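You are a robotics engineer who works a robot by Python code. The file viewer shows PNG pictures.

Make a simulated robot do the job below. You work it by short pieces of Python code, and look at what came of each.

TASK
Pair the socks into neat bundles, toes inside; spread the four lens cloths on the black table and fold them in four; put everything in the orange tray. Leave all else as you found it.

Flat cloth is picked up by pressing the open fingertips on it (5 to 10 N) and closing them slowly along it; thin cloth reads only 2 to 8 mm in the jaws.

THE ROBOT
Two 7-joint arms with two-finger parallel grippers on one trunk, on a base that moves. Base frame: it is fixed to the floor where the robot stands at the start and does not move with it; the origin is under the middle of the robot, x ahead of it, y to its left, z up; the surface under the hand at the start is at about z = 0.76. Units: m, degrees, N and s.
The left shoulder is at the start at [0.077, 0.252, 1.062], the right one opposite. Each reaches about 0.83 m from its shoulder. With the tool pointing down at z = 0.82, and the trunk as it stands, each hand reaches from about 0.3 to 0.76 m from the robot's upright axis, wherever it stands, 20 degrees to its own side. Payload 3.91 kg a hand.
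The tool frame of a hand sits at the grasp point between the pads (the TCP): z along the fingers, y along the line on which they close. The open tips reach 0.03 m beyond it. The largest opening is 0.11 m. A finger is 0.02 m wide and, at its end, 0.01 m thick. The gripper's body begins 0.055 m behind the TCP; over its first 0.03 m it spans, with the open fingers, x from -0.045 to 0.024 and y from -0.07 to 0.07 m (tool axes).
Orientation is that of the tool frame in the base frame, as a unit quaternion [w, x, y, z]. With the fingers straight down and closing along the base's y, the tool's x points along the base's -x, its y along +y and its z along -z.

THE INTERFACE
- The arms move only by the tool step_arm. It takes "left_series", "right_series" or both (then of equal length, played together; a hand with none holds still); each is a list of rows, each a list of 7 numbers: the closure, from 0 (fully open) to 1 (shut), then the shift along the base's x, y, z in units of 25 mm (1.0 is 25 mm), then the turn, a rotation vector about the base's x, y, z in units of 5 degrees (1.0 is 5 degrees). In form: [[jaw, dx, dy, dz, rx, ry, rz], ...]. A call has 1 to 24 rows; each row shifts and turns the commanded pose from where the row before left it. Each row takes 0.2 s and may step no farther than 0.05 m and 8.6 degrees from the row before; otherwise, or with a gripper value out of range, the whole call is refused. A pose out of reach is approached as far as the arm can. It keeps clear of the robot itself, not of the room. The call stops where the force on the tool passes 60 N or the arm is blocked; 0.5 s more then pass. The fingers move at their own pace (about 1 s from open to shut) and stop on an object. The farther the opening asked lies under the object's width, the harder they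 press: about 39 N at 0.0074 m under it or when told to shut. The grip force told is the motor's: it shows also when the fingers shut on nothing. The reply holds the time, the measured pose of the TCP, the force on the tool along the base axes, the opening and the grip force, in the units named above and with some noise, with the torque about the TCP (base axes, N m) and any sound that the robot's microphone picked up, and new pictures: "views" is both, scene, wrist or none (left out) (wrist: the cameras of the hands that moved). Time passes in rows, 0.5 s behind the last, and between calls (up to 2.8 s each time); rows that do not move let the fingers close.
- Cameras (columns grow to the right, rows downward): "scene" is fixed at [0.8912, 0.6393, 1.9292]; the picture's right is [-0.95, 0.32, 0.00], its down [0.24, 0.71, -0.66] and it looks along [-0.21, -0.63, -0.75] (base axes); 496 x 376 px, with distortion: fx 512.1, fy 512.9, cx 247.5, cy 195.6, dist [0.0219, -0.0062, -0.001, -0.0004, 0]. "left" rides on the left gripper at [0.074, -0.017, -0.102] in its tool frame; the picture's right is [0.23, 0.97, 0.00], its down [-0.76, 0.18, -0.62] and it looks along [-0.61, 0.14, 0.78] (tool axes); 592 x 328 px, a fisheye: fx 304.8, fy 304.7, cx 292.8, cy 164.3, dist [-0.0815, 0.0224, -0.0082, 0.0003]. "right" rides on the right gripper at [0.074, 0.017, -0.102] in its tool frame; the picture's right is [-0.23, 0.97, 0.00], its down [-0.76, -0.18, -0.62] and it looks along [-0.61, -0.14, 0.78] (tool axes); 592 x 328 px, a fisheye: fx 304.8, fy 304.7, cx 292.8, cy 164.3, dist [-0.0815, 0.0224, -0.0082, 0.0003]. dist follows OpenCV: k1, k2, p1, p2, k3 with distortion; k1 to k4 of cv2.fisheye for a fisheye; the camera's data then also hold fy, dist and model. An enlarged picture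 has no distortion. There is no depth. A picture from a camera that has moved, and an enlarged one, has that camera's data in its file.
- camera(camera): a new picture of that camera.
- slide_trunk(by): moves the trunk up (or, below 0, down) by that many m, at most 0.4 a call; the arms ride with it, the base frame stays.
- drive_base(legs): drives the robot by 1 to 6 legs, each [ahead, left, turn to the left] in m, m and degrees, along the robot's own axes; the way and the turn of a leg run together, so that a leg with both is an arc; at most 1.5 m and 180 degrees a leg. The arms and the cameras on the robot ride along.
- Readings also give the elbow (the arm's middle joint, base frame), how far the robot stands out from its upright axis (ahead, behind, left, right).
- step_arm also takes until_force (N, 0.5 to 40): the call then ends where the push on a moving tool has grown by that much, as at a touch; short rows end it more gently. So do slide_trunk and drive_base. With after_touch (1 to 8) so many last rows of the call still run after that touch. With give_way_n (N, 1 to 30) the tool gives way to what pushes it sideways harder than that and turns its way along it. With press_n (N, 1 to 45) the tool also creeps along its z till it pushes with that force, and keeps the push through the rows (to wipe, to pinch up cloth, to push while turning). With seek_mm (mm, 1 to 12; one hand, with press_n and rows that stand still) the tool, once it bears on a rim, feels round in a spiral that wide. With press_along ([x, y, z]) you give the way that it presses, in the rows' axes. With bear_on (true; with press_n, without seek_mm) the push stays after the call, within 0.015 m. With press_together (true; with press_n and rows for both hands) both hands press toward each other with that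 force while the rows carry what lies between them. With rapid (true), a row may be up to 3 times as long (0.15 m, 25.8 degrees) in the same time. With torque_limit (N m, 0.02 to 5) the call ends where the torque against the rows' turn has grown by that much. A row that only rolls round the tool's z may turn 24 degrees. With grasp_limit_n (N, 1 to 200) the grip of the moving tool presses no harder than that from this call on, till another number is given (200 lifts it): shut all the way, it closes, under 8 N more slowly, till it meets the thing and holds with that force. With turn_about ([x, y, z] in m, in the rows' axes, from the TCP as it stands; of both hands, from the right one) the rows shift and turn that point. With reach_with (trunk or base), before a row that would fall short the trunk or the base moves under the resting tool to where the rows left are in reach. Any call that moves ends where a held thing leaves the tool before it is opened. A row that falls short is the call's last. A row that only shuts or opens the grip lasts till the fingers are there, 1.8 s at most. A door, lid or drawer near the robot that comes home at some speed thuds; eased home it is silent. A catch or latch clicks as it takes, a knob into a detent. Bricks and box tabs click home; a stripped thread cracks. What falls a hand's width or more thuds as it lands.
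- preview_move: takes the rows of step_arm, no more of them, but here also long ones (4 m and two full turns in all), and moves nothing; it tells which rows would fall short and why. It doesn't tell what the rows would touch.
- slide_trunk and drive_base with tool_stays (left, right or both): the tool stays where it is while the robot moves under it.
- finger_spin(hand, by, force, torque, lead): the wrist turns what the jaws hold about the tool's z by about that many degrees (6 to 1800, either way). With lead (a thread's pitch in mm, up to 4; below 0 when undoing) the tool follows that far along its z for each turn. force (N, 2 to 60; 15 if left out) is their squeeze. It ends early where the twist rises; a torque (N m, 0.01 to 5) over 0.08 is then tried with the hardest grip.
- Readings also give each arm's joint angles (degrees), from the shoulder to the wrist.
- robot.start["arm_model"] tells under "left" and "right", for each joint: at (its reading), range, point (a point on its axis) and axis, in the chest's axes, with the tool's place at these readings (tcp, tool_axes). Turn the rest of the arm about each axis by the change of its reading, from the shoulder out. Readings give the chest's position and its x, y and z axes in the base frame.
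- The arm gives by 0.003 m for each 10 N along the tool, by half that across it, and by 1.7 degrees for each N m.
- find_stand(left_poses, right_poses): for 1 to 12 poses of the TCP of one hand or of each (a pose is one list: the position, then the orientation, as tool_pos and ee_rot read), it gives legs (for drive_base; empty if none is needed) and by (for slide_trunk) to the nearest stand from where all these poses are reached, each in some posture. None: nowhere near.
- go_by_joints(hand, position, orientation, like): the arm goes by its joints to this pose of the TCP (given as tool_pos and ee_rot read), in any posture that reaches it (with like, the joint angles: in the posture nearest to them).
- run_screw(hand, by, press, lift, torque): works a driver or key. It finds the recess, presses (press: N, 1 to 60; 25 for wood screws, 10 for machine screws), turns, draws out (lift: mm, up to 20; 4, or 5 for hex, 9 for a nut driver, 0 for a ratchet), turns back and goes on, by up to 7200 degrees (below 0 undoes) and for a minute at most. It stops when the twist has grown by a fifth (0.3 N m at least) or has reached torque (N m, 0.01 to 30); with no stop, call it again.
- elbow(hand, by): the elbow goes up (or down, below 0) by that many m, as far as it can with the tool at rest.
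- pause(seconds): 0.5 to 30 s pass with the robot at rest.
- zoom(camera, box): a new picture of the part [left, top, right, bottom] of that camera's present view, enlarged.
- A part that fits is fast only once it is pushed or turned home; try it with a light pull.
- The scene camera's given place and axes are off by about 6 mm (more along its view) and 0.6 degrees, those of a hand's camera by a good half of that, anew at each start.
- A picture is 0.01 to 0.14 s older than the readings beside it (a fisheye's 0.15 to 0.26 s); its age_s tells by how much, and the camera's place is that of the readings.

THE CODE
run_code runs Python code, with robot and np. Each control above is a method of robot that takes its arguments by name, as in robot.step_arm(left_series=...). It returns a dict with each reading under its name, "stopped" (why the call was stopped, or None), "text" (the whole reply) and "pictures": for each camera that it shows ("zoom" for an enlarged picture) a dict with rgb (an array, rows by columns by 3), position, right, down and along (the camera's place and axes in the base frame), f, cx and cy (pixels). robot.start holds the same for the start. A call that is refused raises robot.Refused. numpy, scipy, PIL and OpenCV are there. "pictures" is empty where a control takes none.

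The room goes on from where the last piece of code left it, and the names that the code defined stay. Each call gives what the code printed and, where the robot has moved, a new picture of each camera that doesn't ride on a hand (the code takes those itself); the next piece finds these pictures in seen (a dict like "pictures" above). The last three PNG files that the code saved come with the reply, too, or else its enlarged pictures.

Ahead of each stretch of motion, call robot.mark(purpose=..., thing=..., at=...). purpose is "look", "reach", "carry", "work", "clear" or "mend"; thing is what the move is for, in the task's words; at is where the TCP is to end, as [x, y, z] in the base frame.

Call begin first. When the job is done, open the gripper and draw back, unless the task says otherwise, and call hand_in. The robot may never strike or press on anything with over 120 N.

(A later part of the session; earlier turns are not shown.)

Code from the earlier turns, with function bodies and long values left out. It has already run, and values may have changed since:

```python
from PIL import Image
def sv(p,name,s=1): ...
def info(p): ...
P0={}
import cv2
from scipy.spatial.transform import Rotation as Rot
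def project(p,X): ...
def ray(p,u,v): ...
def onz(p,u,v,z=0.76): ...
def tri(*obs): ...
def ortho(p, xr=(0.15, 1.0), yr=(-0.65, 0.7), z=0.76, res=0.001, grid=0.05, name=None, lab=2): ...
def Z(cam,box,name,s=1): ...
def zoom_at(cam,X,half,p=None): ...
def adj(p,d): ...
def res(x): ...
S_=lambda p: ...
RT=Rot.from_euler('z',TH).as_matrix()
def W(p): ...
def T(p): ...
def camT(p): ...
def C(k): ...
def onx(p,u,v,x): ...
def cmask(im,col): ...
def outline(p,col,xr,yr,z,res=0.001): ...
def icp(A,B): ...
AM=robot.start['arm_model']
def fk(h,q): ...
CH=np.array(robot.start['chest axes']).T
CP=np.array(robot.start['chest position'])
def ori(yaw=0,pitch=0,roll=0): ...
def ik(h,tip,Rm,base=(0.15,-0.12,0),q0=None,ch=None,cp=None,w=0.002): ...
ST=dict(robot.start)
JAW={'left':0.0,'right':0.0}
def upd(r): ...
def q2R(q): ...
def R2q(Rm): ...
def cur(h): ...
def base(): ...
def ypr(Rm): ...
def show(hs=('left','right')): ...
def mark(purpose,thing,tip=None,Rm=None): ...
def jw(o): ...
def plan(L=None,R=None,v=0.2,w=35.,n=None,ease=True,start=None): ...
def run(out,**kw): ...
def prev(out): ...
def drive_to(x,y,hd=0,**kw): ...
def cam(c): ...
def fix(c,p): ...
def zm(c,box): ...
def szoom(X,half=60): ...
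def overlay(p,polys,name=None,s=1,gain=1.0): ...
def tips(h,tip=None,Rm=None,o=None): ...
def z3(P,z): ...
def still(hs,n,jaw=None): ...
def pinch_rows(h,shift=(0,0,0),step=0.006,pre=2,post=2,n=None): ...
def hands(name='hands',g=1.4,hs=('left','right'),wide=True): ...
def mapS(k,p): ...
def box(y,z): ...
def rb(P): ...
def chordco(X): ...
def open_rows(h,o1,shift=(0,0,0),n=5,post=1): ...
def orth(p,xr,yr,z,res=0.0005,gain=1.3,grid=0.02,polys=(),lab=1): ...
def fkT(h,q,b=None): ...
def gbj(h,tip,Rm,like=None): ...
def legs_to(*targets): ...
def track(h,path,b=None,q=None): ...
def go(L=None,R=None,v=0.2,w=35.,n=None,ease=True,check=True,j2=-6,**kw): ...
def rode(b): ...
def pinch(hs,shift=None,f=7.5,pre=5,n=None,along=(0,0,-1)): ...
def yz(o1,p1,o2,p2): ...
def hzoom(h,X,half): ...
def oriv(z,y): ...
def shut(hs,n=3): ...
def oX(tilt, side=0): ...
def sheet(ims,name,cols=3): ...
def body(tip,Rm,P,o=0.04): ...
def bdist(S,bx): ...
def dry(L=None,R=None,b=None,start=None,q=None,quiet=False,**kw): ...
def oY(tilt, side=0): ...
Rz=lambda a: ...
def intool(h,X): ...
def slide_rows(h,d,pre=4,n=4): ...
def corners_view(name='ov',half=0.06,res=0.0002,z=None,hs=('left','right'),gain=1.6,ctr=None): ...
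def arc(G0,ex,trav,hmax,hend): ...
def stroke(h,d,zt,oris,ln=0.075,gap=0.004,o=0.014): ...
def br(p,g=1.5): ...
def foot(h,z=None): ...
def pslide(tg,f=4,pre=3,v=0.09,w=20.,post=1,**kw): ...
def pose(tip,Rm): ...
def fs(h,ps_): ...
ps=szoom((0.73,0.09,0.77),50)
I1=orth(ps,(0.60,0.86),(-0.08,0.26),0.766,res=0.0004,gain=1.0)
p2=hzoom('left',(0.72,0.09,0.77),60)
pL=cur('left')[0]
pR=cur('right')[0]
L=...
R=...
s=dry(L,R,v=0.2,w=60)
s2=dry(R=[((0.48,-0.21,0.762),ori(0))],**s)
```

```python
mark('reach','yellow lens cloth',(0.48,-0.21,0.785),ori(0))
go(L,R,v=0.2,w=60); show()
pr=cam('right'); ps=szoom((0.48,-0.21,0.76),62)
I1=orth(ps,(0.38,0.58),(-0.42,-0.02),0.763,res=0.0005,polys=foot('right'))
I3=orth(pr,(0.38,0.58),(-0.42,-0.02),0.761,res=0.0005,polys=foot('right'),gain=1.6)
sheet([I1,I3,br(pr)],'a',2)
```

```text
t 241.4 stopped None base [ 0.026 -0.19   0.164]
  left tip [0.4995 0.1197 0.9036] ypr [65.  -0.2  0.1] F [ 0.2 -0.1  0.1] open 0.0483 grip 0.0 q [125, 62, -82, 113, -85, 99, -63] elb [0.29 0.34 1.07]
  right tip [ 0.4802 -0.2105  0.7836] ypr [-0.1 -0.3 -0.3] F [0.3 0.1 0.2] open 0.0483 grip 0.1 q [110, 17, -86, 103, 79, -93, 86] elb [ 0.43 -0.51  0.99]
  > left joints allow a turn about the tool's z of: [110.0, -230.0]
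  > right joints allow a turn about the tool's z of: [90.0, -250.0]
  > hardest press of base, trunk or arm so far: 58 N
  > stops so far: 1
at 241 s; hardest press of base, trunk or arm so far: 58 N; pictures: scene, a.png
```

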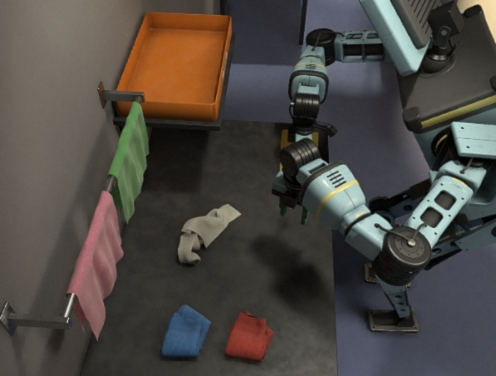

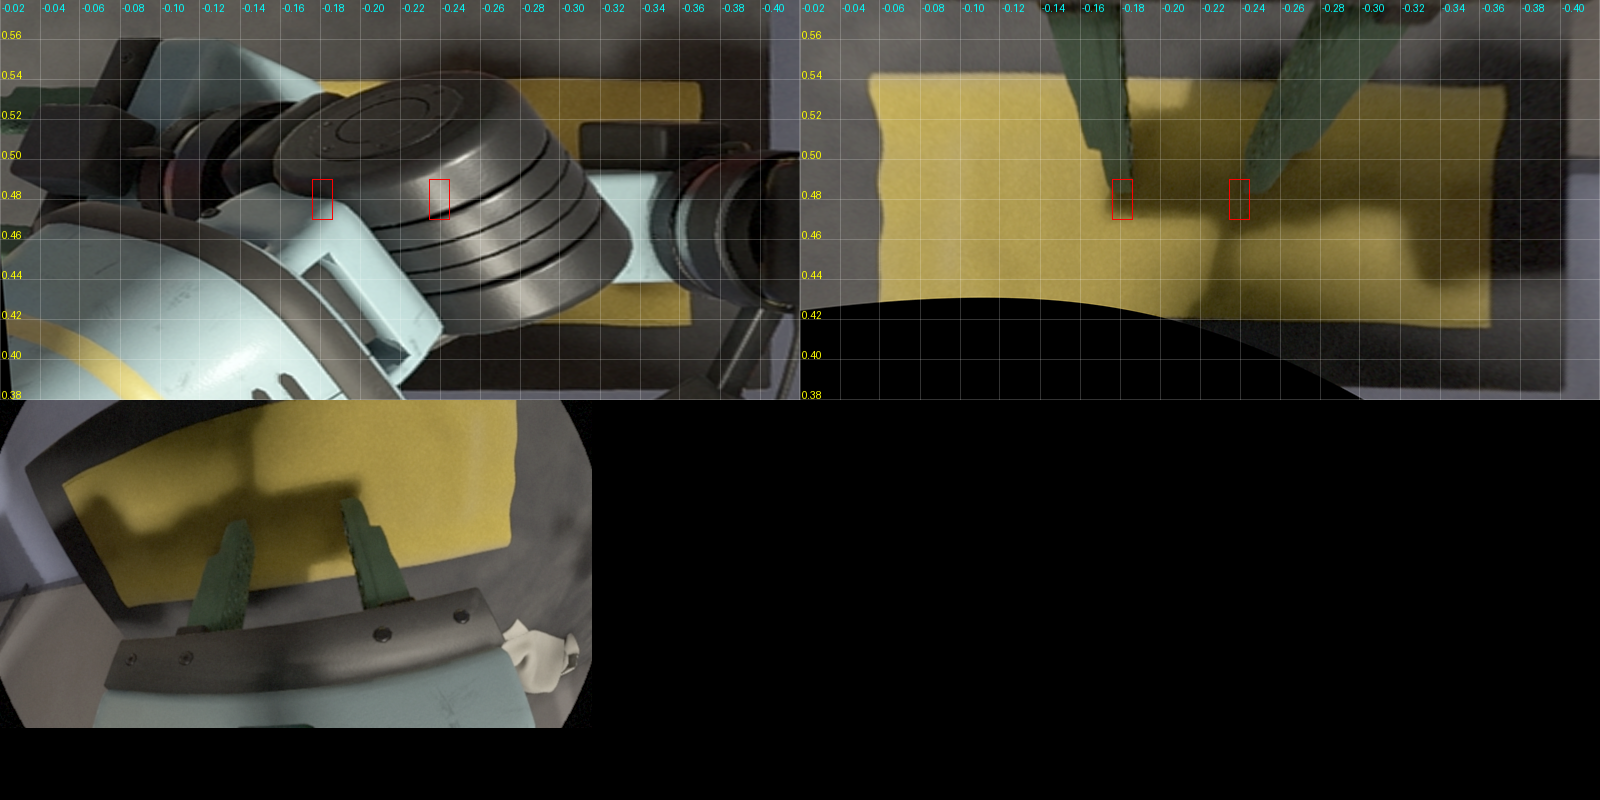

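```python
mark('work','yellow lens cloth',(0.48,-0.213,0.761),ori(-1))
go(R=[((0.480,-0.213,0.7635),ori(-1))],v=0.08)
pinch(['right'],f=8,pre=4); show(['right'])
pr=cam('right')
I3=orth(pr,(0.38,0.58),(-0.42,-0.02),0.761,res=0.0005,polys=foot('right'),gain=1.6)
sheet([I3,br(pr),br(hzoom('right',cur('right')[0],70))],'a',2)
```

```text
t 245.9 stopped None base [ 0.026 -0.19   0.164]
  right tip [ 0.4808 -0.2125  0.7615] ypr [-0.9  0.2  0.2] F [-0.2 -1.2  6.6] open 0.0019 grip 26.0 q [109, 18, -88, 103, 77, -90, 86] elb [ 0.42 -0.52  0.99]
  > right joints allow a turn about the tool's z of: [90.0, -260.0]
  > hardest press of base, trunk or arm so far: 58 N
  > stops so far: 1
at 246 s; hardest press of base, trunk or arm so far: 58 N; pictures: scene, a.png
```

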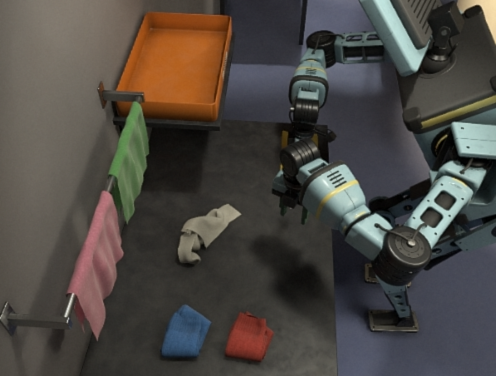

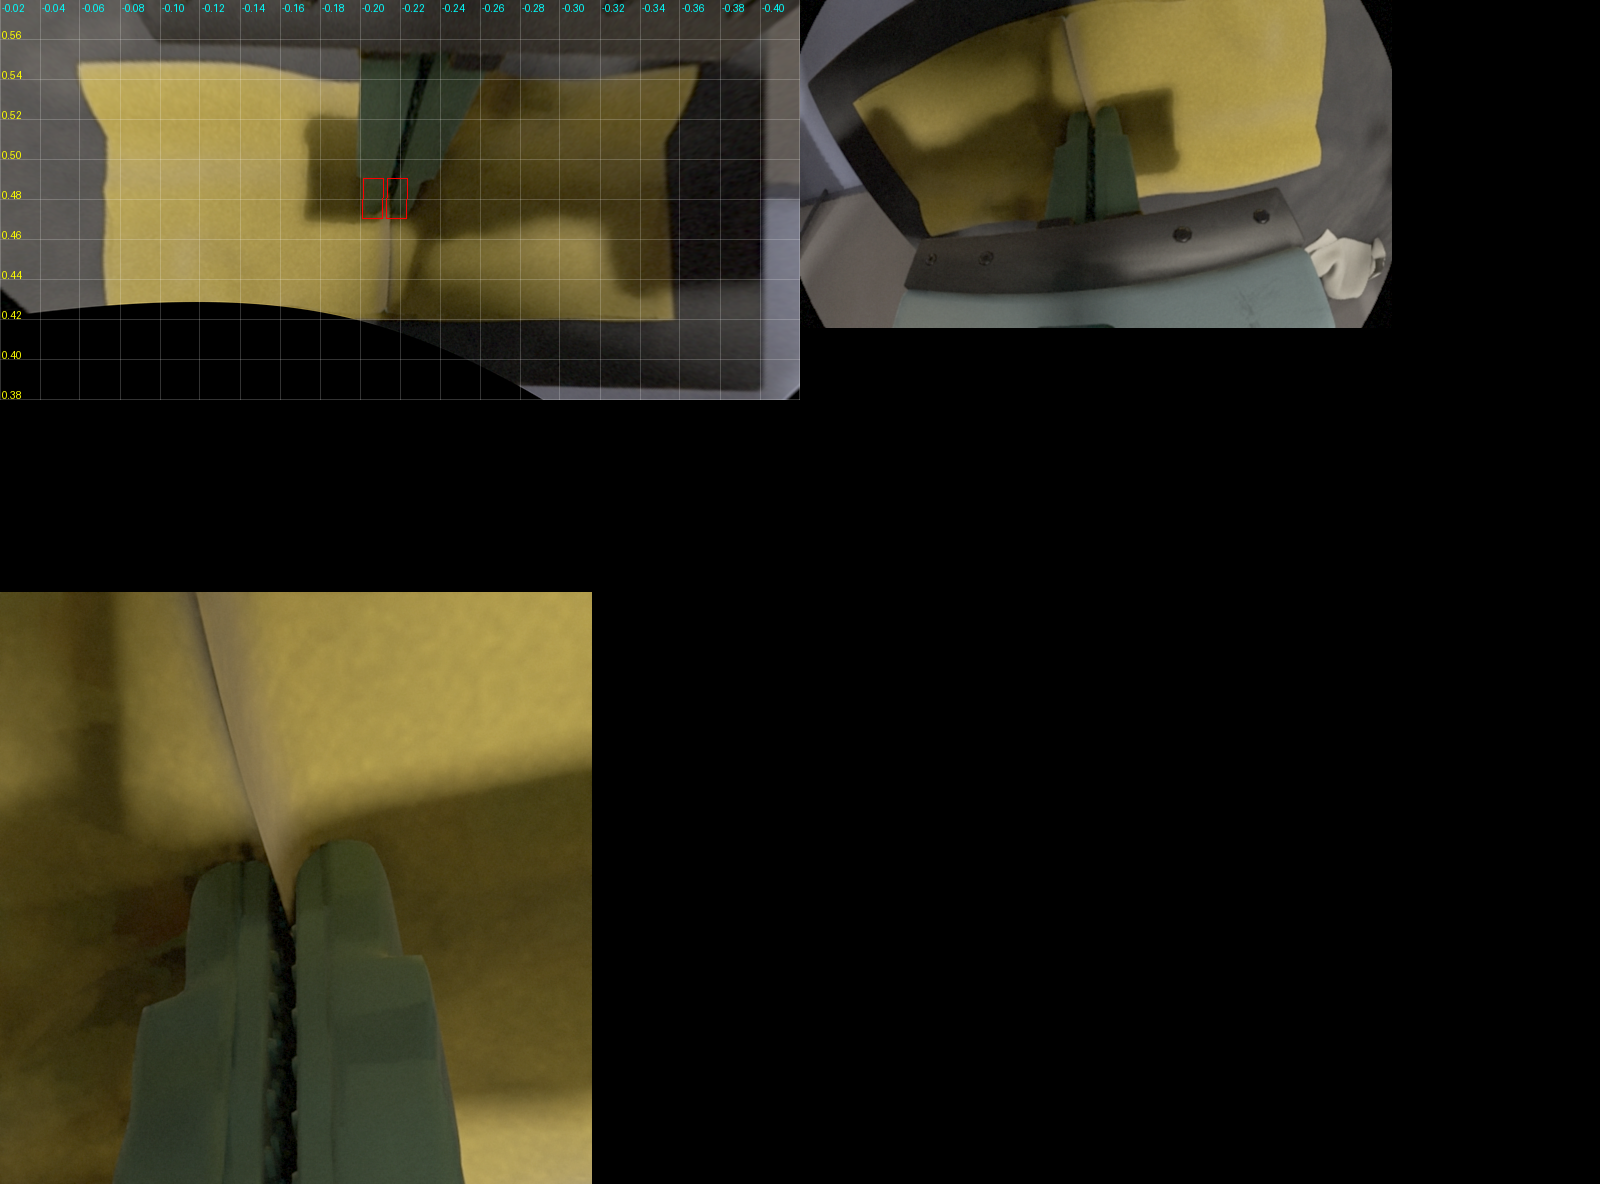

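```python
mark('work','yellow lens cloth',(0.49,-0.21,0.84),ori(0))
go(R=[((0.481,-0.2125,0.79),ori(-1)),((0.49,-0.21,0.84),ori(0))],v=0.1); show(['right'])
pr=cam('right')
sheet([br(pr),br(zm('right',[150,0,480,328])),br(szoom((0.48,-0.21,0.80),62)),br(cam('left'))],'a',2)
```

```text
t 247.5 stopped None base [ 0.026 -0.19   0.164]
  right tip [ 0.4894 -0.2101  0.8369] ypr [ 0.1 -0.2 -0. ] F [-0.2 -0.2 -0.2] open 0.0019 grip 26.3 q [115, 17, -82, 102, 84, -97, 85] elb [ 0.43 -0.51  1.02]
  > right joints allow a turn about the tool's z of: [90.0, -250.0]
  > hardest press of base, trunk or arm so far: 58 N
  > stops so far: 1
at 248 s; hardest press of base, trunk or arm so far: 58 N; pictures: scene, a.png
```

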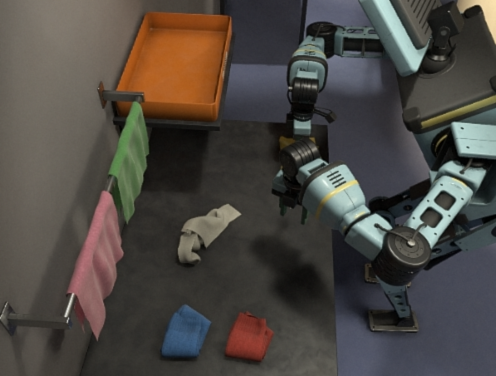

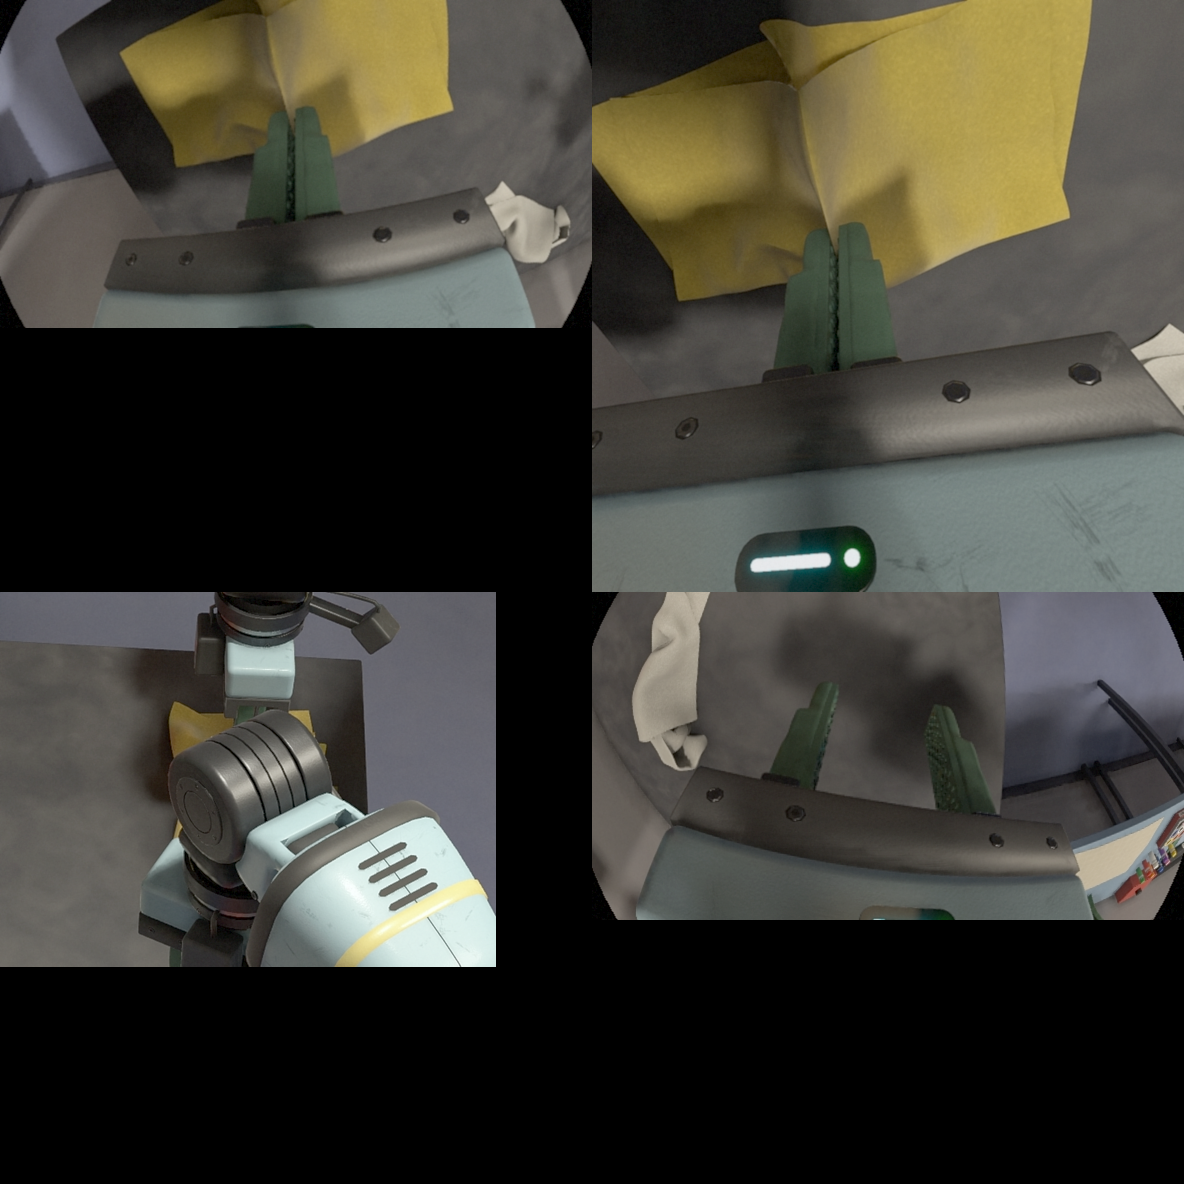

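```python
z=zm('right',[150,0,480,328]); tip=cur('right')[0]
print(z['rgb'].shape)
for nm,(u,v) in (('top',(205,88)),('bot',(170,22))):
    for zz in (0.77,0.79,0.81,0.82,0.83,0.84,0.85):
        X=onz(z,u,v,zz); print(nm,X.round(3),round(float(np.linalg.norm(X-tip-[0,0,0.008])),3))
z2=zm('right',[190,0,350,110])
sheet([br(z2,1.3),br(szoom((0.48,-0.21,0.80),35),1.3)],'a',2)
```

```text
(592, 592, 3)
top [ 0.444 -0.219  0.77 ] 0.088
top [ 0.441 -0.217  0.79 ] 0.074
top [ 0.438 -0.214  0.81 ] 0.063
top [ 0.436 -0.213  0.82 ] 0.059
top [ 0.435 -0.211  0.83 ] 0.057
top [ 0.433 -0.21   0.84 ] 0.056
top [ 0.432 -0.209  0.85 ] 0.058
bot [ 0.417 -0.226  0.77 ] 0.106
bot [ 0.416 -0.223  0.79 ] 0.092
bot [ 0.416 -0.22   0.81 ] 0.082
bot [ 0.416 -0.218  0.82 ] 0.078
bot [ 0.416 -0.216  0.83 ] 0.075
bot [ 0.416 -0.215  0.84 ] 0.074
bot [ 0.415 -0.213  0.85 ] 0.074
at 248 s; hardest press of base, trunk or arm so far: 58 N; pictures: a.png
```

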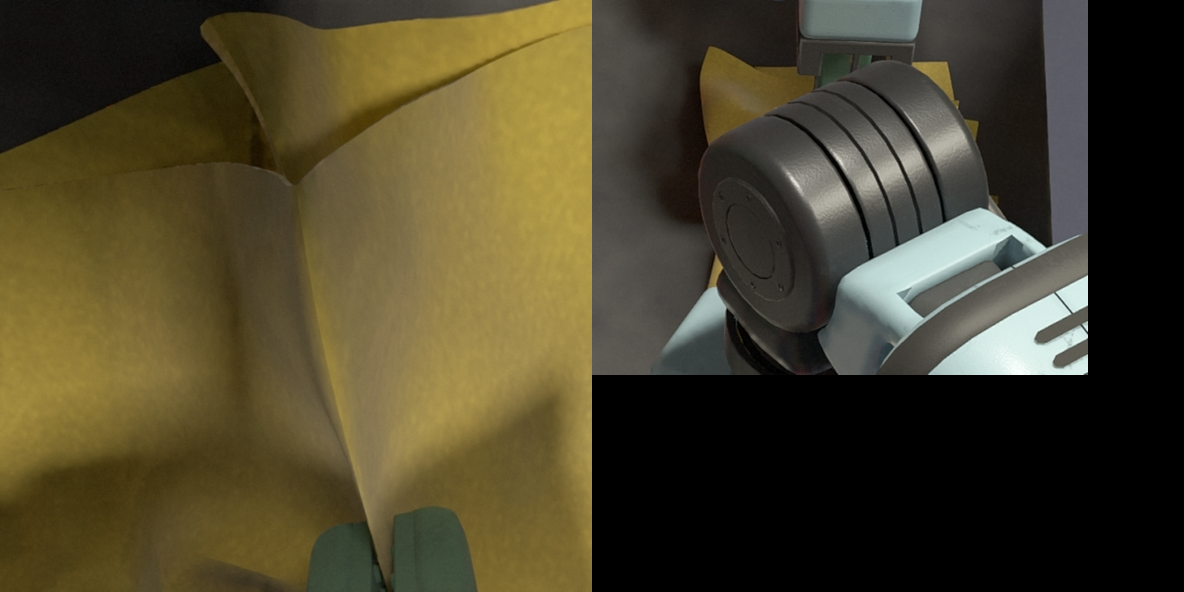

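```python
pr=cam('right')
I3=orth(pr,(0.38,0.60),(-0.42,-0.02),0.762,res=0.0004,polys=foot('right'),gain=1.3)
I3.save('a.png')
zl=hzoom('left',(0.46,-0.21,0.79),60); br(zl).save('b.png')
print(project(cam('left'),np.array([0.42,-0.21,0.79])))
```

```text
[  367.4692 -2576.9839]
at 248 s; hardest press of base, trunk or arm so far: 58 N; pictures: a.png, b.png
```

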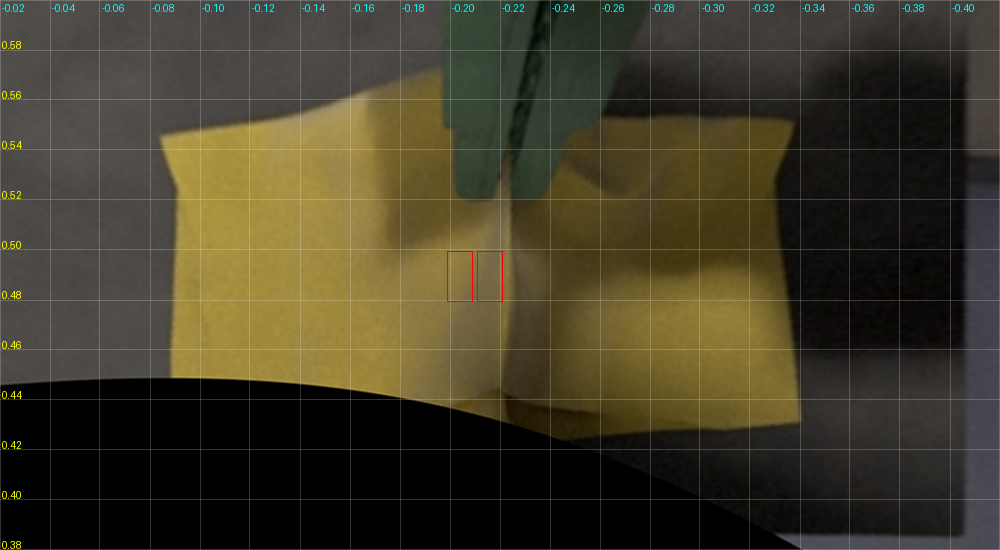

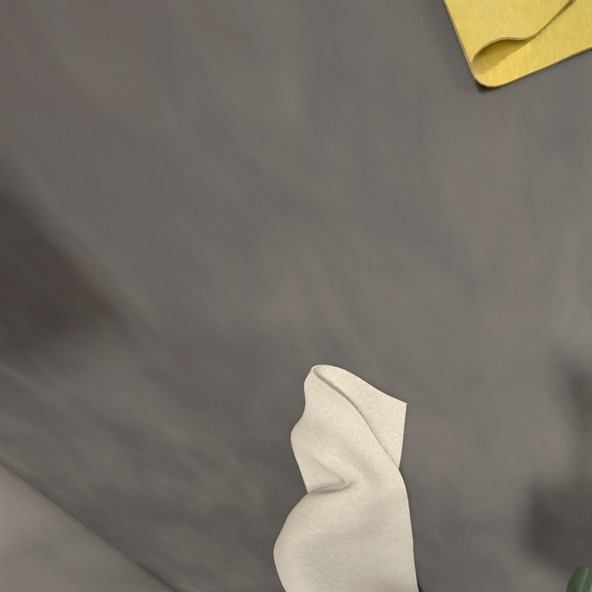

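```python
mark('mend','yellow lens cloth',(0.484,-0.213,0.783),ori(0))
go(R=[((0.484,-0.213,0.784),ori(0))],v=0.08); show(['right'])
pr=cam('right')
I3=orth(pr,(0.38,0.60),(-0.42,-0.02),0.762,res=0.0004,polys=foot('right'),gain=1.3)
sheet([I3,br(zm('right',[190,0,350,130]),1.3)],'a',2)
```

```text
t 249.2 stopped None base [ 0.026 -0.19   0.164]
  right tip [ 0.4842 -0.2129  0.7838] ypr [0.  0.2 0.2] F [-0.1  0.1  0.2] open 0.0019 grip 26.2 q [110, 18, -86, 103, 79, -92, 85] elb [ 0.43 -0.52  1.  ]
  > right joints allow a turn about the tool's z of: [90.0, -250.0]
  > hardest press of base, trunk or arm so far: 58 N
  > stops so far: 1
at 249 s; hardest press of base, trunk or arm so far: 58 N; pictures: scene, a.png
```

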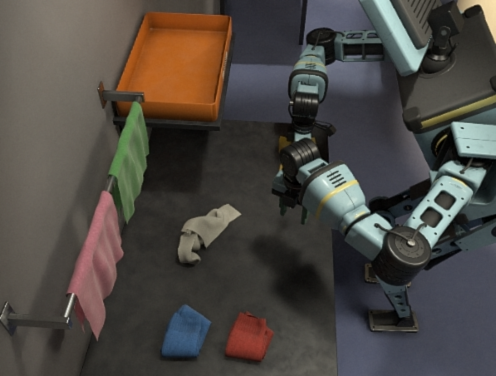

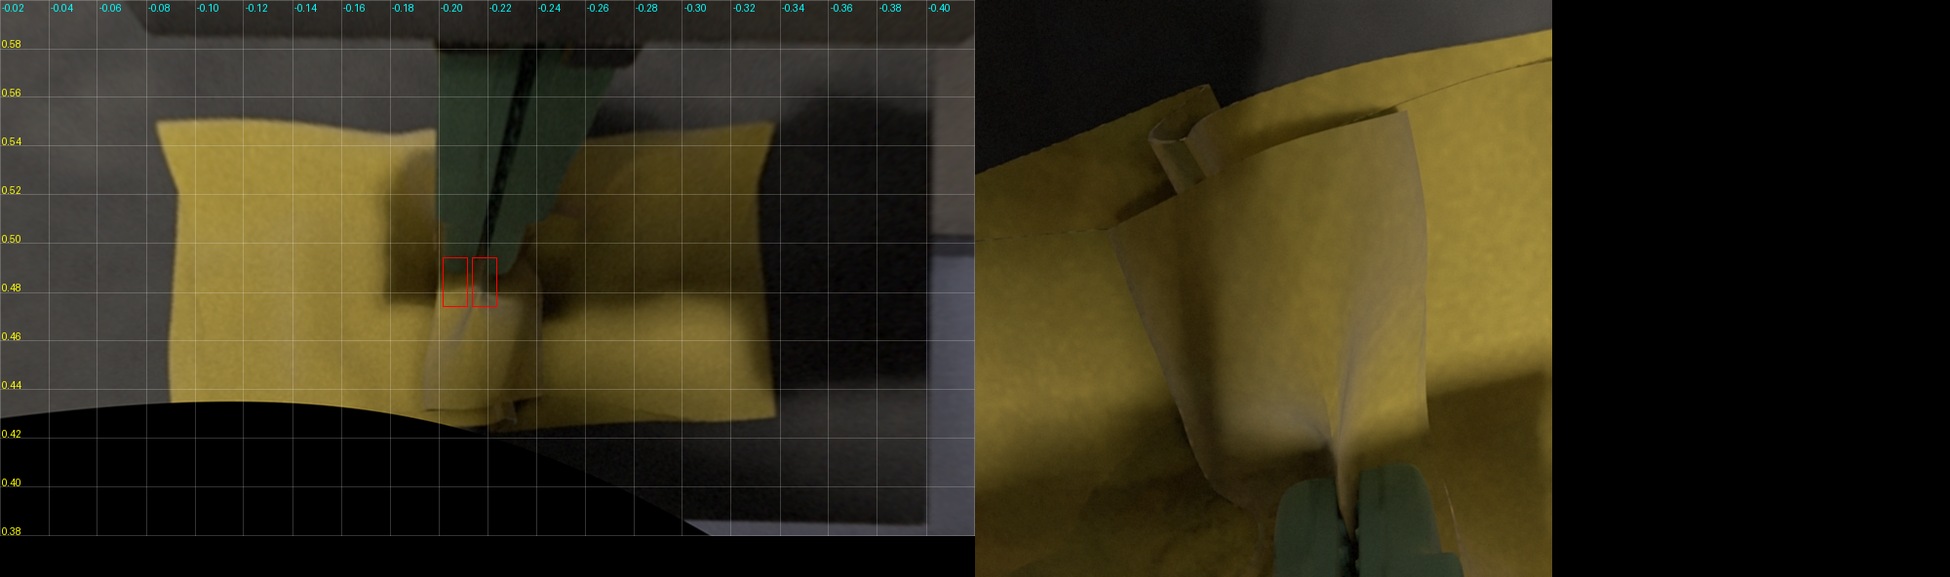

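```python
mark('mend','yellow lens cloth',(0.484,-0.2125,0.761),ori(0))
go(R=[((0.484,-0.2125,0.784),ori(0),0.045),((0.484,-0.2125,0.776),ori(0),0.06),((0.484,-0.2125,0.7635),ori(0),0.06)],v=0.06,ease=False)
rows=np.r_[[[JAW['right'],0,0,0,0,0,0]]*3,open_rows('right',0.11,n=6)]
rows[3:9,0]=[jw(o) for o in np.linspace(0.06,0.11,7)[1:]]
run({'right':rows},press_n=7,press_along=[0,0,-1]); show(['right'])
pr=cam('right')
I3=orth(pr,(0.38,0.60),(-0.42,-0.02),0.762,res=0.0004,polys=foot('right'),gain=1.3)
sheet([I3,br(zm('right',[150,0,390,160]),1.3)],'a',2)
```

```text
t 252.8 stopped None base [ 0.026 -0.19   0.164]
  right tip [ 0.484  -0.2122  0.7612] ypr [0.  0.2 0. ] F [0.5 1.  6.7] open 0.1099 grip 0.1 q [108, 18, -88, 102, 76, -91, 84] elb [ 0.42 -0.52  0.98]
  > right joints allow a turn about the tool's z of: [100.0, -250.0]
  > hardest press of base, trunk or arm so far: 58 N
  > stops so far: 1
at 253 s; hardest press of base, trunk or arm so far: 58 N; pictures: scene, a.png
```

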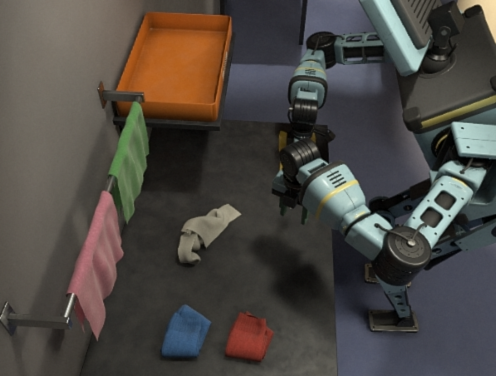

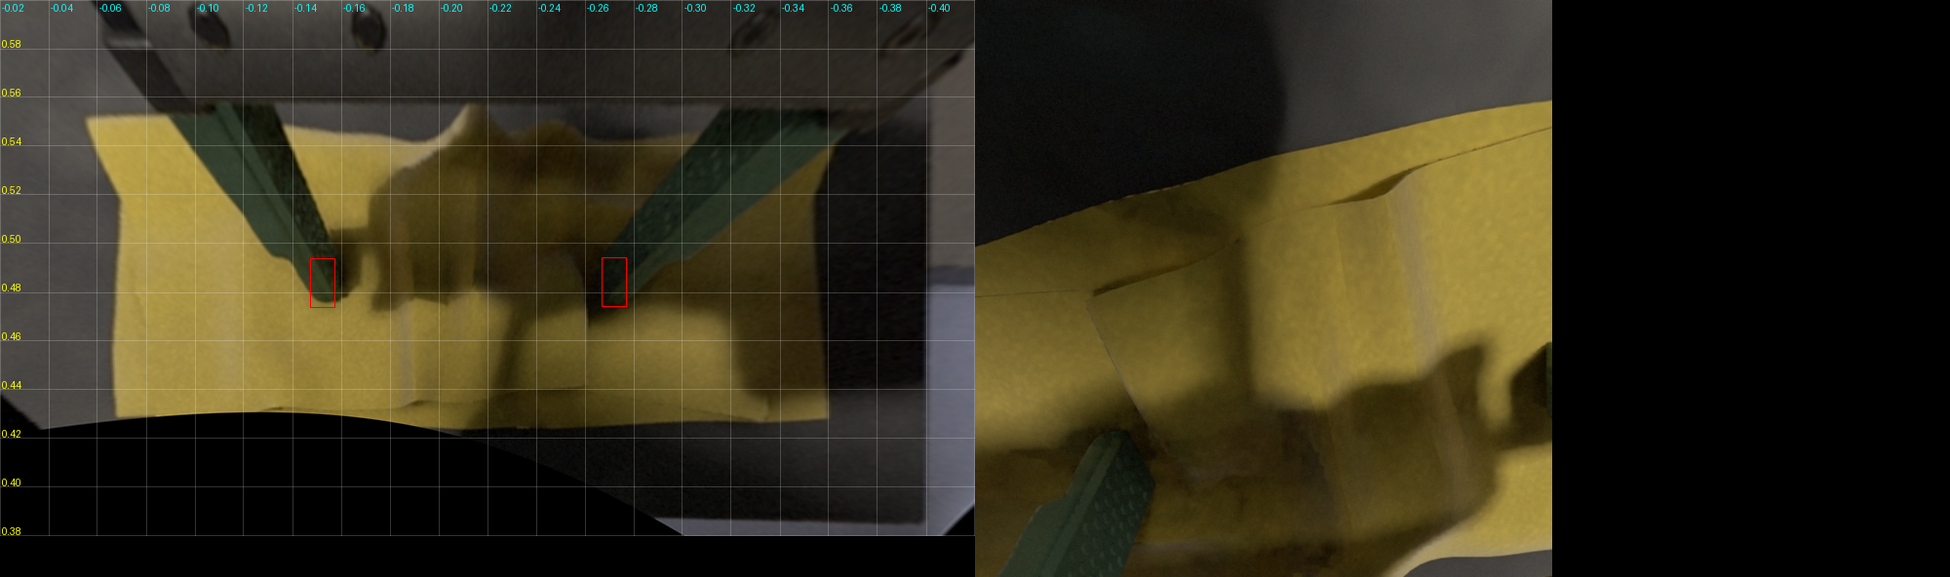

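```python
def enh(I,s=12,k=4):
    a=np.asarray(I).astype(np.float32); g=np.log(a.mean(2)+8); g1=cv2.GaussianBlur(g,(0,0),1.2); d=g1-cv2.GaussianBlur(g,(0,0),s)
    return Image.fromarray(np.clip(a*np.exp(-0.6*(cv2.GaussianBlur(g,(0,0),s)-4.8))[...,None]*np.exp(k*0.5*d)[...,None],0,255).astype(np.uint8))
a=hzoom('right',(0.48,-0.32,0.762),75); b=hzoom('right',(0.48,-0.10,0.762),90)
sheet([enh(br(a,1.2)),enh(br(b,1.2))],'a',2)
A=orth(a,(0.40,0.58),(-0.39,-0.24),0.762,res=0.0003,polys=foot('right'),gain=1.3,grid=0)
B=orth(b,(0.40,0.58),(-0.21,-0.04),0.762,res=0.0003,polys=foot('right'),gain=1.3,grid=0)
sheet([enh(B),enh(A)],'b',2)
```

```text
at 253 s; hardest press of base, trunk or arm so far: 58 N; pictures: a.png, b.png
```

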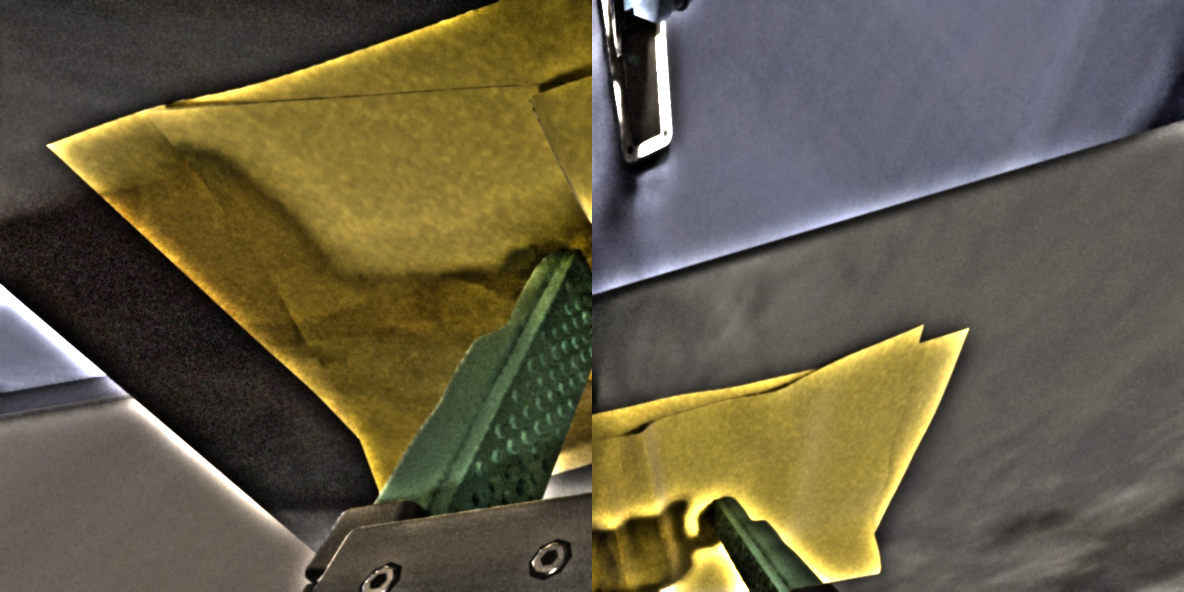

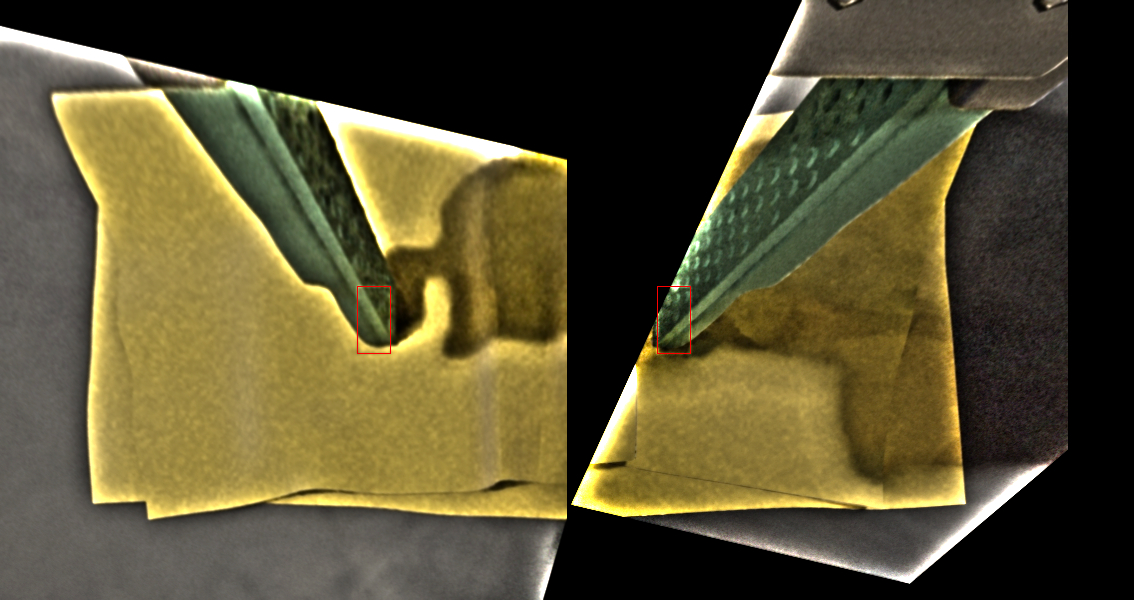

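```python
def Rx(a): return Rot.from_euler('x',a,degrees=True).as_matrix()
def oH(roll,pitch=0,yaw=0): return Rz(yaw)@Rot.from_euler('y',pitch,degrees=True).as_matrix()@Rx(-roll)@oX(90)
print(oH(0).round(2)); print(oH(90).round(2)); print(AM['right']['range'])
def page(y0=-0.416,y1=-0.135,x=0.462,z=0.762,H=0.135,r1=140):
    ym=(y0+y1)/2
    return [((x,y0+0.022,z+0.035),oH(35)),((x,y0+0.07,z+0.085),oH(70)),((x,ym,z+H),oH(95)),((x,y1-0.07,z+0.085),oH(115)),((x,y1-0.005,z+0.028),oH(r1))]
st={'left':cur('left'),'right':(np.array([0.412,-0.39,0.762]),oX(0))}
q={h:np.array(ST[h+'_joint angles'],float) for h in('left','right')}
s0=dry(R=[((0.412,-0.39,0.78),oX(0))],quiet=True)
for b in [(-0.10,-0.19,0),(-0.17,-0.19,0),(-0.17,-0.05,0),(-0.24,-0.1,0),(-0.1,-0.05,0)]:
    print('base',b)
    r=rode(b); sh=np.array([b[0]-base()[0],b[1]-base()[1],0])
    s=dict(start={h:(s0['start'][h][0]+sh,s0['start'][h][1]) for h in r},q=s0['q'])
    p=s['start']['right'][0]
    s=dry(R=[((p+np.array([0.36,-0.416,0.80]))/2,oX(45)),((0.36,-0.416,0.755),oX(90)),((0.462,-0.416,0.755),oX(90))],b=b,**s)
    print('   q',s['q']['right'].round())
    s=dry(R=page(),b=b,**s); print('   q',s['q']['right'].round())
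```

```text
[[-0. -0.  1.]
 [-1.  0.  0.]
 [-0. -1. -0.]]
[[-0. -0.  1.]
 [-0. -1. -0.]
 [ 1. -0. -0.]]
[[-66.0, 170.0], [-23.0, 147.0], [-147.0, 147.0], [2.0, 144.0], [-164.0, 164.0], [-115.0, 115.0], [-172.0, 172.0]]
base (-0.1, -0.19, 0)
right n 18 err 0.0339 min [88, 46, -122, 112, -54, -96, -10] max [114, 56, -93, 143, 79, -84, 31] elb [ 0.19 -0.66  0.93] {'table': -0.006}
   hand-hand 0.356
   q [  94.   46. -116.  112.  -45.  -84.   31.]
right n 22 err 0.0002 min [94, -9, -133, 93, -45, -108, -98] max [122, 46, -116, 126, 0, -84, 31] elb [ 0.3  -0.37  0.99] {'table': -0.007}
   hand-hand 0.177
   q [ 114.   -9. -133.   93.    0. -105.  -98.]
base (-0.17, -0.19, 0)
right n 18 err 0.0001 min [88, 43, -112, 101, -49, -86, -10] max [114, 57, -93, 144, 79, -73, 32] elb [ 0.13 -0.65  0.93] {'table': -0.006}
   hand-hand 0.356
   q [  93.   43. -108.  101.  -43.  -73.   32.]
right n 22 err 0.0002 min [93, -9, -132, 81, -43, -95, -98] max [123, 43, -108, 113, 0, -73, 32] elb [ 0.23 -0.37  1.  ] {'table': -0.007}
   hand-hand 0.178
   q [ 114.   -9. -132.   81.   -0.  -93.  -98.]
base (-0.17, -0.05, 0)
right n 18 err 0.0021 min [83, 52, -106, 97, -60, -86, -10] max [114, 78, -93, 144, 79, -58, 45] elb [ 0.06 -0.58  0.95] {'table': -0.006}
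   hand-hand 0.356
   q [  88.   60. -102.   97.  -55.  -58.   45.]
right n 22 err 0.0002 min [88, 19, -124, 97, -55, -91, -106] max [115, 61, -102, 119, -21, -58, 45] elb [ 0.22 -0.39  0.97] {'table': -0.007}
   hand-hand 0.283
   q [ 109.   19. -124.   99.  -21.  -91. -106.]
base (-0.24, -0.1, 0)
right n 18 err 0.0002 min [85, 48, -102, 85, -52, -86, -10] max [114, 67, -93, 139, 79, -54, 41] elb [ 0.04 -0.58  0.93] {'table': -0.006}
   hand-hand 0.356
   q [ 90.  48. -98.  85. -49. -54.  41.]
right n 22 err 0.0001 min [90, 6, -128, 79, -49, -81, -99] max [120, 48, -98, 104, -11, -54, 41] elb [ 0.16 -0.36  0.99] {'table': -0.007}
   hand-hand 0.265
   q [ 113.    6. -128.   79.  -11.  -81.  -99.]
base (-0.1, -0.05, 0)
right n 18 err 0.0309 min [80, 52, -112, 109, -66, -86, -10] max [114, 83, -93, 144, 79, -62, 44] elb [ 0.1  -0.6   0.96] {'table': -0.006}
   hand-hand 0.356
   q [  87.   66. -107.  109.  -58.  -66.   44.]
right n 22 err 0.0001 min [87, 22, -122, 109, -58, -101, -112] max [110, 68, -107, 132, -28, -66, 44] elb [ 0.27 -0.4   0.95] {'table': -0.007}
   hand-hand 0.279
   q [ 104.   22. -122.  111.  -28. -101. -112.]
at 253 s; hardest press of base, trunk or arm so far: 58 N; pictures: none, as the robot has not moved
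```

```python
ims=[]
for p in (cam('left'),cam('scene'),cam('right')):
    ims.append(orth(p,(-1.4,0.6),(-1.2,1.2),0.0,res=0.004,grid=0.2,gain=1.6))
pl=cam('left')
sheet(ims+[br(pl,1.4)],'a',2)
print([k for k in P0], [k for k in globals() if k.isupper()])
```

```text
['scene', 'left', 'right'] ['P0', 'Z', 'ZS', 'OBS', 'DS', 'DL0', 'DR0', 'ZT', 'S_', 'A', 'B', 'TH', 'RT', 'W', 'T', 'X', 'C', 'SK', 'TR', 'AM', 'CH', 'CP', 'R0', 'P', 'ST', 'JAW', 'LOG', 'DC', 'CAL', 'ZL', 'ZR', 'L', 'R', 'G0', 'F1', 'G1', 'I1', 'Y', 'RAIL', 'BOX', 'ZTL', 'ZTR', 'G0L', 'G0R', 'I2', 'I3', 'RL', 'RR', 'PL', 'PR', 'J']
at 253 s; hardest press of base, trunk or arm so far: 58 N; pictures: a.png
```

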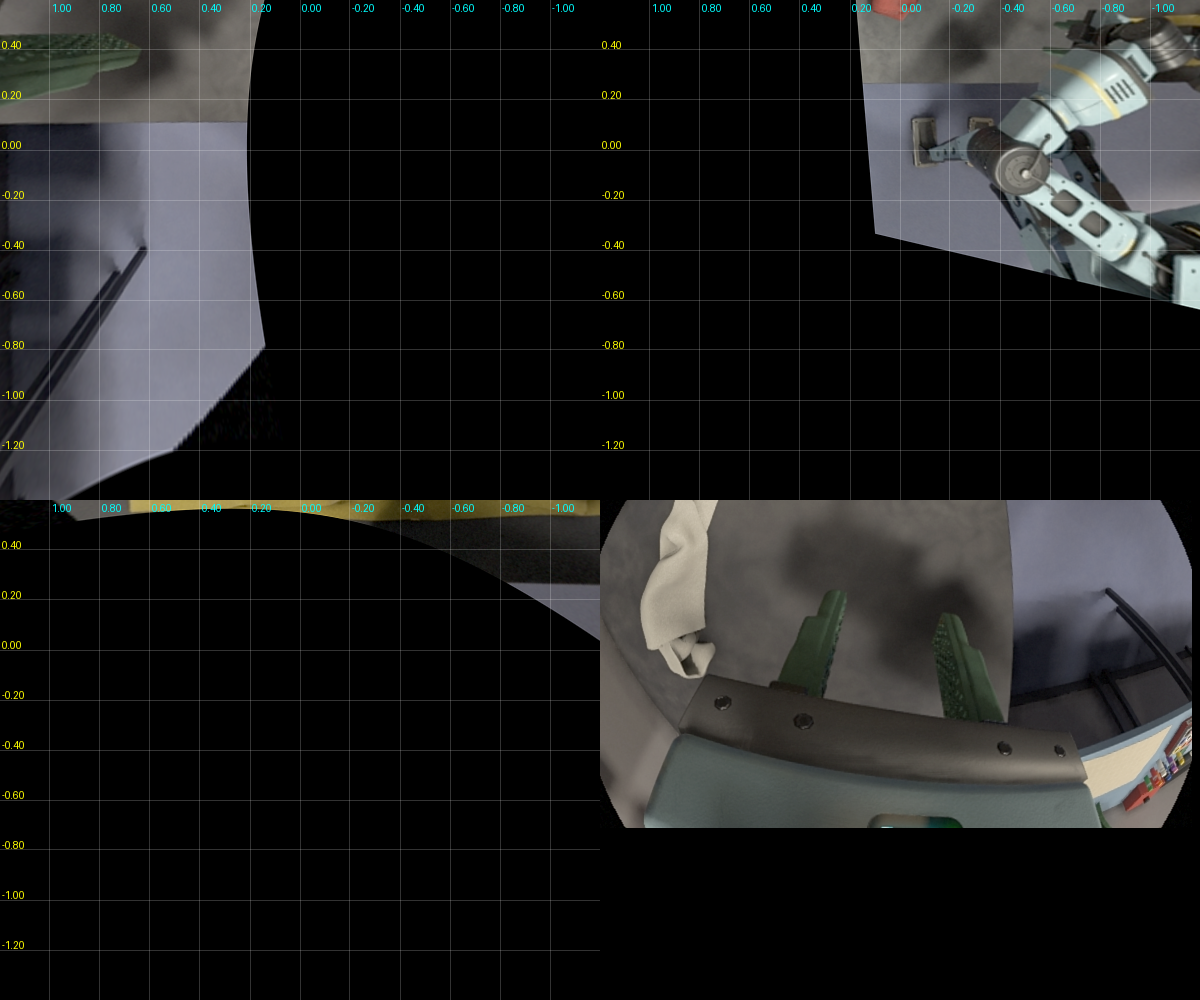

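```python
pR=cur('right')[0]
L=[((0.495,0.09,0.895),ori(68),0.04),((0.47,-0.02,0.85),ori(80),0.01),((0.449,-0.105,0.795),oX(0),0.0),((0.448,-0.112,0.769),oX(0),0.0)]
R=[(pR+[0,0,0.022],None,0.10),((0.47,-0.27,0.80),ori(45),0.04),((0.45,-0.307,0.785),ori(85),0.0),((0.449,-0.309,0.7645),oX(0),0.0)]
s=dry(L,R,v=0.2,w=60)
mark('mend','yellow lens cloth',(0.448,-0.087,0.766),oX(0))
go(L,R,v=0.2,w=60)
pslide({'left':[((0.448,-0.087),None)],'right':[((0.449,-0.334),None)]},f=3,v=0.03)
show()
pl=cam('left'); pr=cam('right')
I2=orth(pl,(0.38,0.58),(-0.22,-0.02),0.765,res=0.0004,polys=foot('left'),gain=1.3,grid=0.02)
I3=orth(pr,(0.38,0.58),(-0.42,-0.22),0.761,res=0.0004,polys=foot('right'),gain=1.3,grid=0.02)
sheet([enh(I2),enh(I3),enh(br(pl,1.3)),enh(br(pr,1.3))],'a',2)
```

```text
left n 14 err 0.0002 min [113, 28, -93, 112, -101, 87, -63] max [125, 61, -82, 119, -85, 99, -2] elb [0.41 0.19 1.01] {}
right n 14 err 0.0001 min [108, 18, -92, 102, 76, -93, -6] max [113, 36, -86, 119, 82, -87, 84] elb [ 0.39 -0.61  1.01] {}
   hand-hand 0.048
t 258.5 stopped None base [ 0.026 -0.19   0.164]
  left tip [ 0.448  -0.0879  0.7655] ypr [90.   0.1  0.2] F [ 0.4 -1.6  2.5] open 0.0 grip 28.7 q [112, 33, -93, 118, -101, 87, -4] elb [0.4  0.21 1.01]
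  right tip [ 0.4492 -0.334   0.7622] ypr [90.  -0.2 -0.1] F [-0.2  0.9  2.7] open 0.0 grip 28.6 q [111, 40, -92, 121, 78, -87, -8] elb [ 0.38 -0.63  1.01]
  > left joints allow a turn about the tool's z of: [170.0, -180.0]
  > right joints allow a turn about the tool's z of: [180.0, -160.0]
  > hardest press of base, trunk or arm so far: 58 N
  > stops so far: 1
at 259 s; hardest press of base, trunk or arm so far: 58 N; pictures: scene, a.png
```

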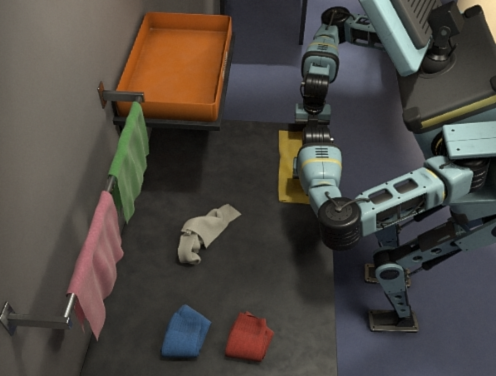

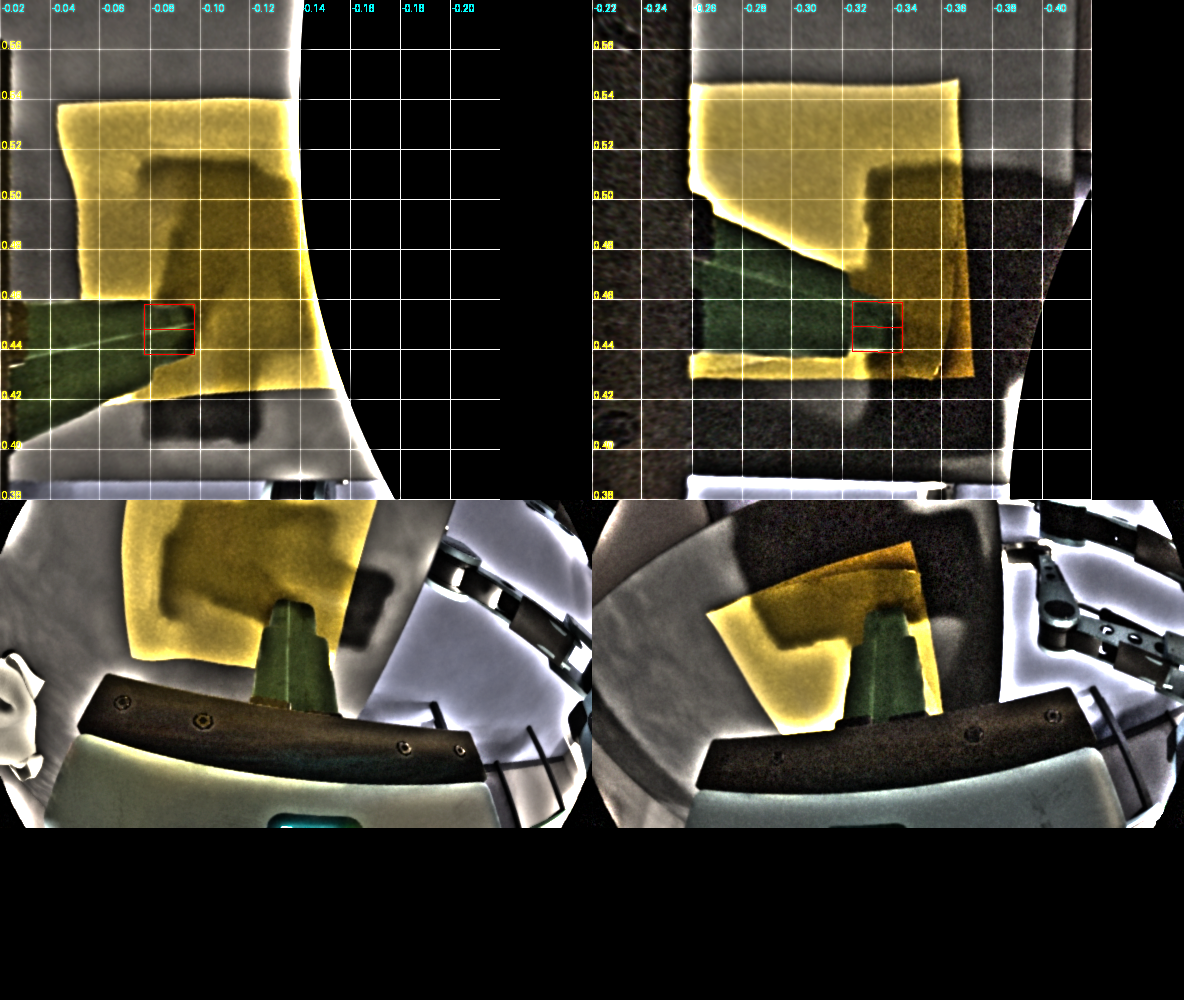

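```python
ps=szoom((0.48,-0.21,0.76),50)
I1=orth(ps,(0.38,0.58),(-0.42,-0.02),0.763,res=0.0005,grid=0)
a=zm('left',[130,0,420,170])
sheet([enh(I1,k=3),enh(br(a,1.3),k=3),orth(cam('right'),(-1.4,0.6),(-1.2,1.2),0.0,res=0.004,grid=0.2,gain=1.6),orth(cam('left'),(-1.4,0.6),(-1.2,1.2),0.0,res=0.004,grid=0.2,gain=1.6)],'a',2)
```

```text
at 259 s; hardest press of base, trunk or arm so far: 58 N; pictures: a.png
```

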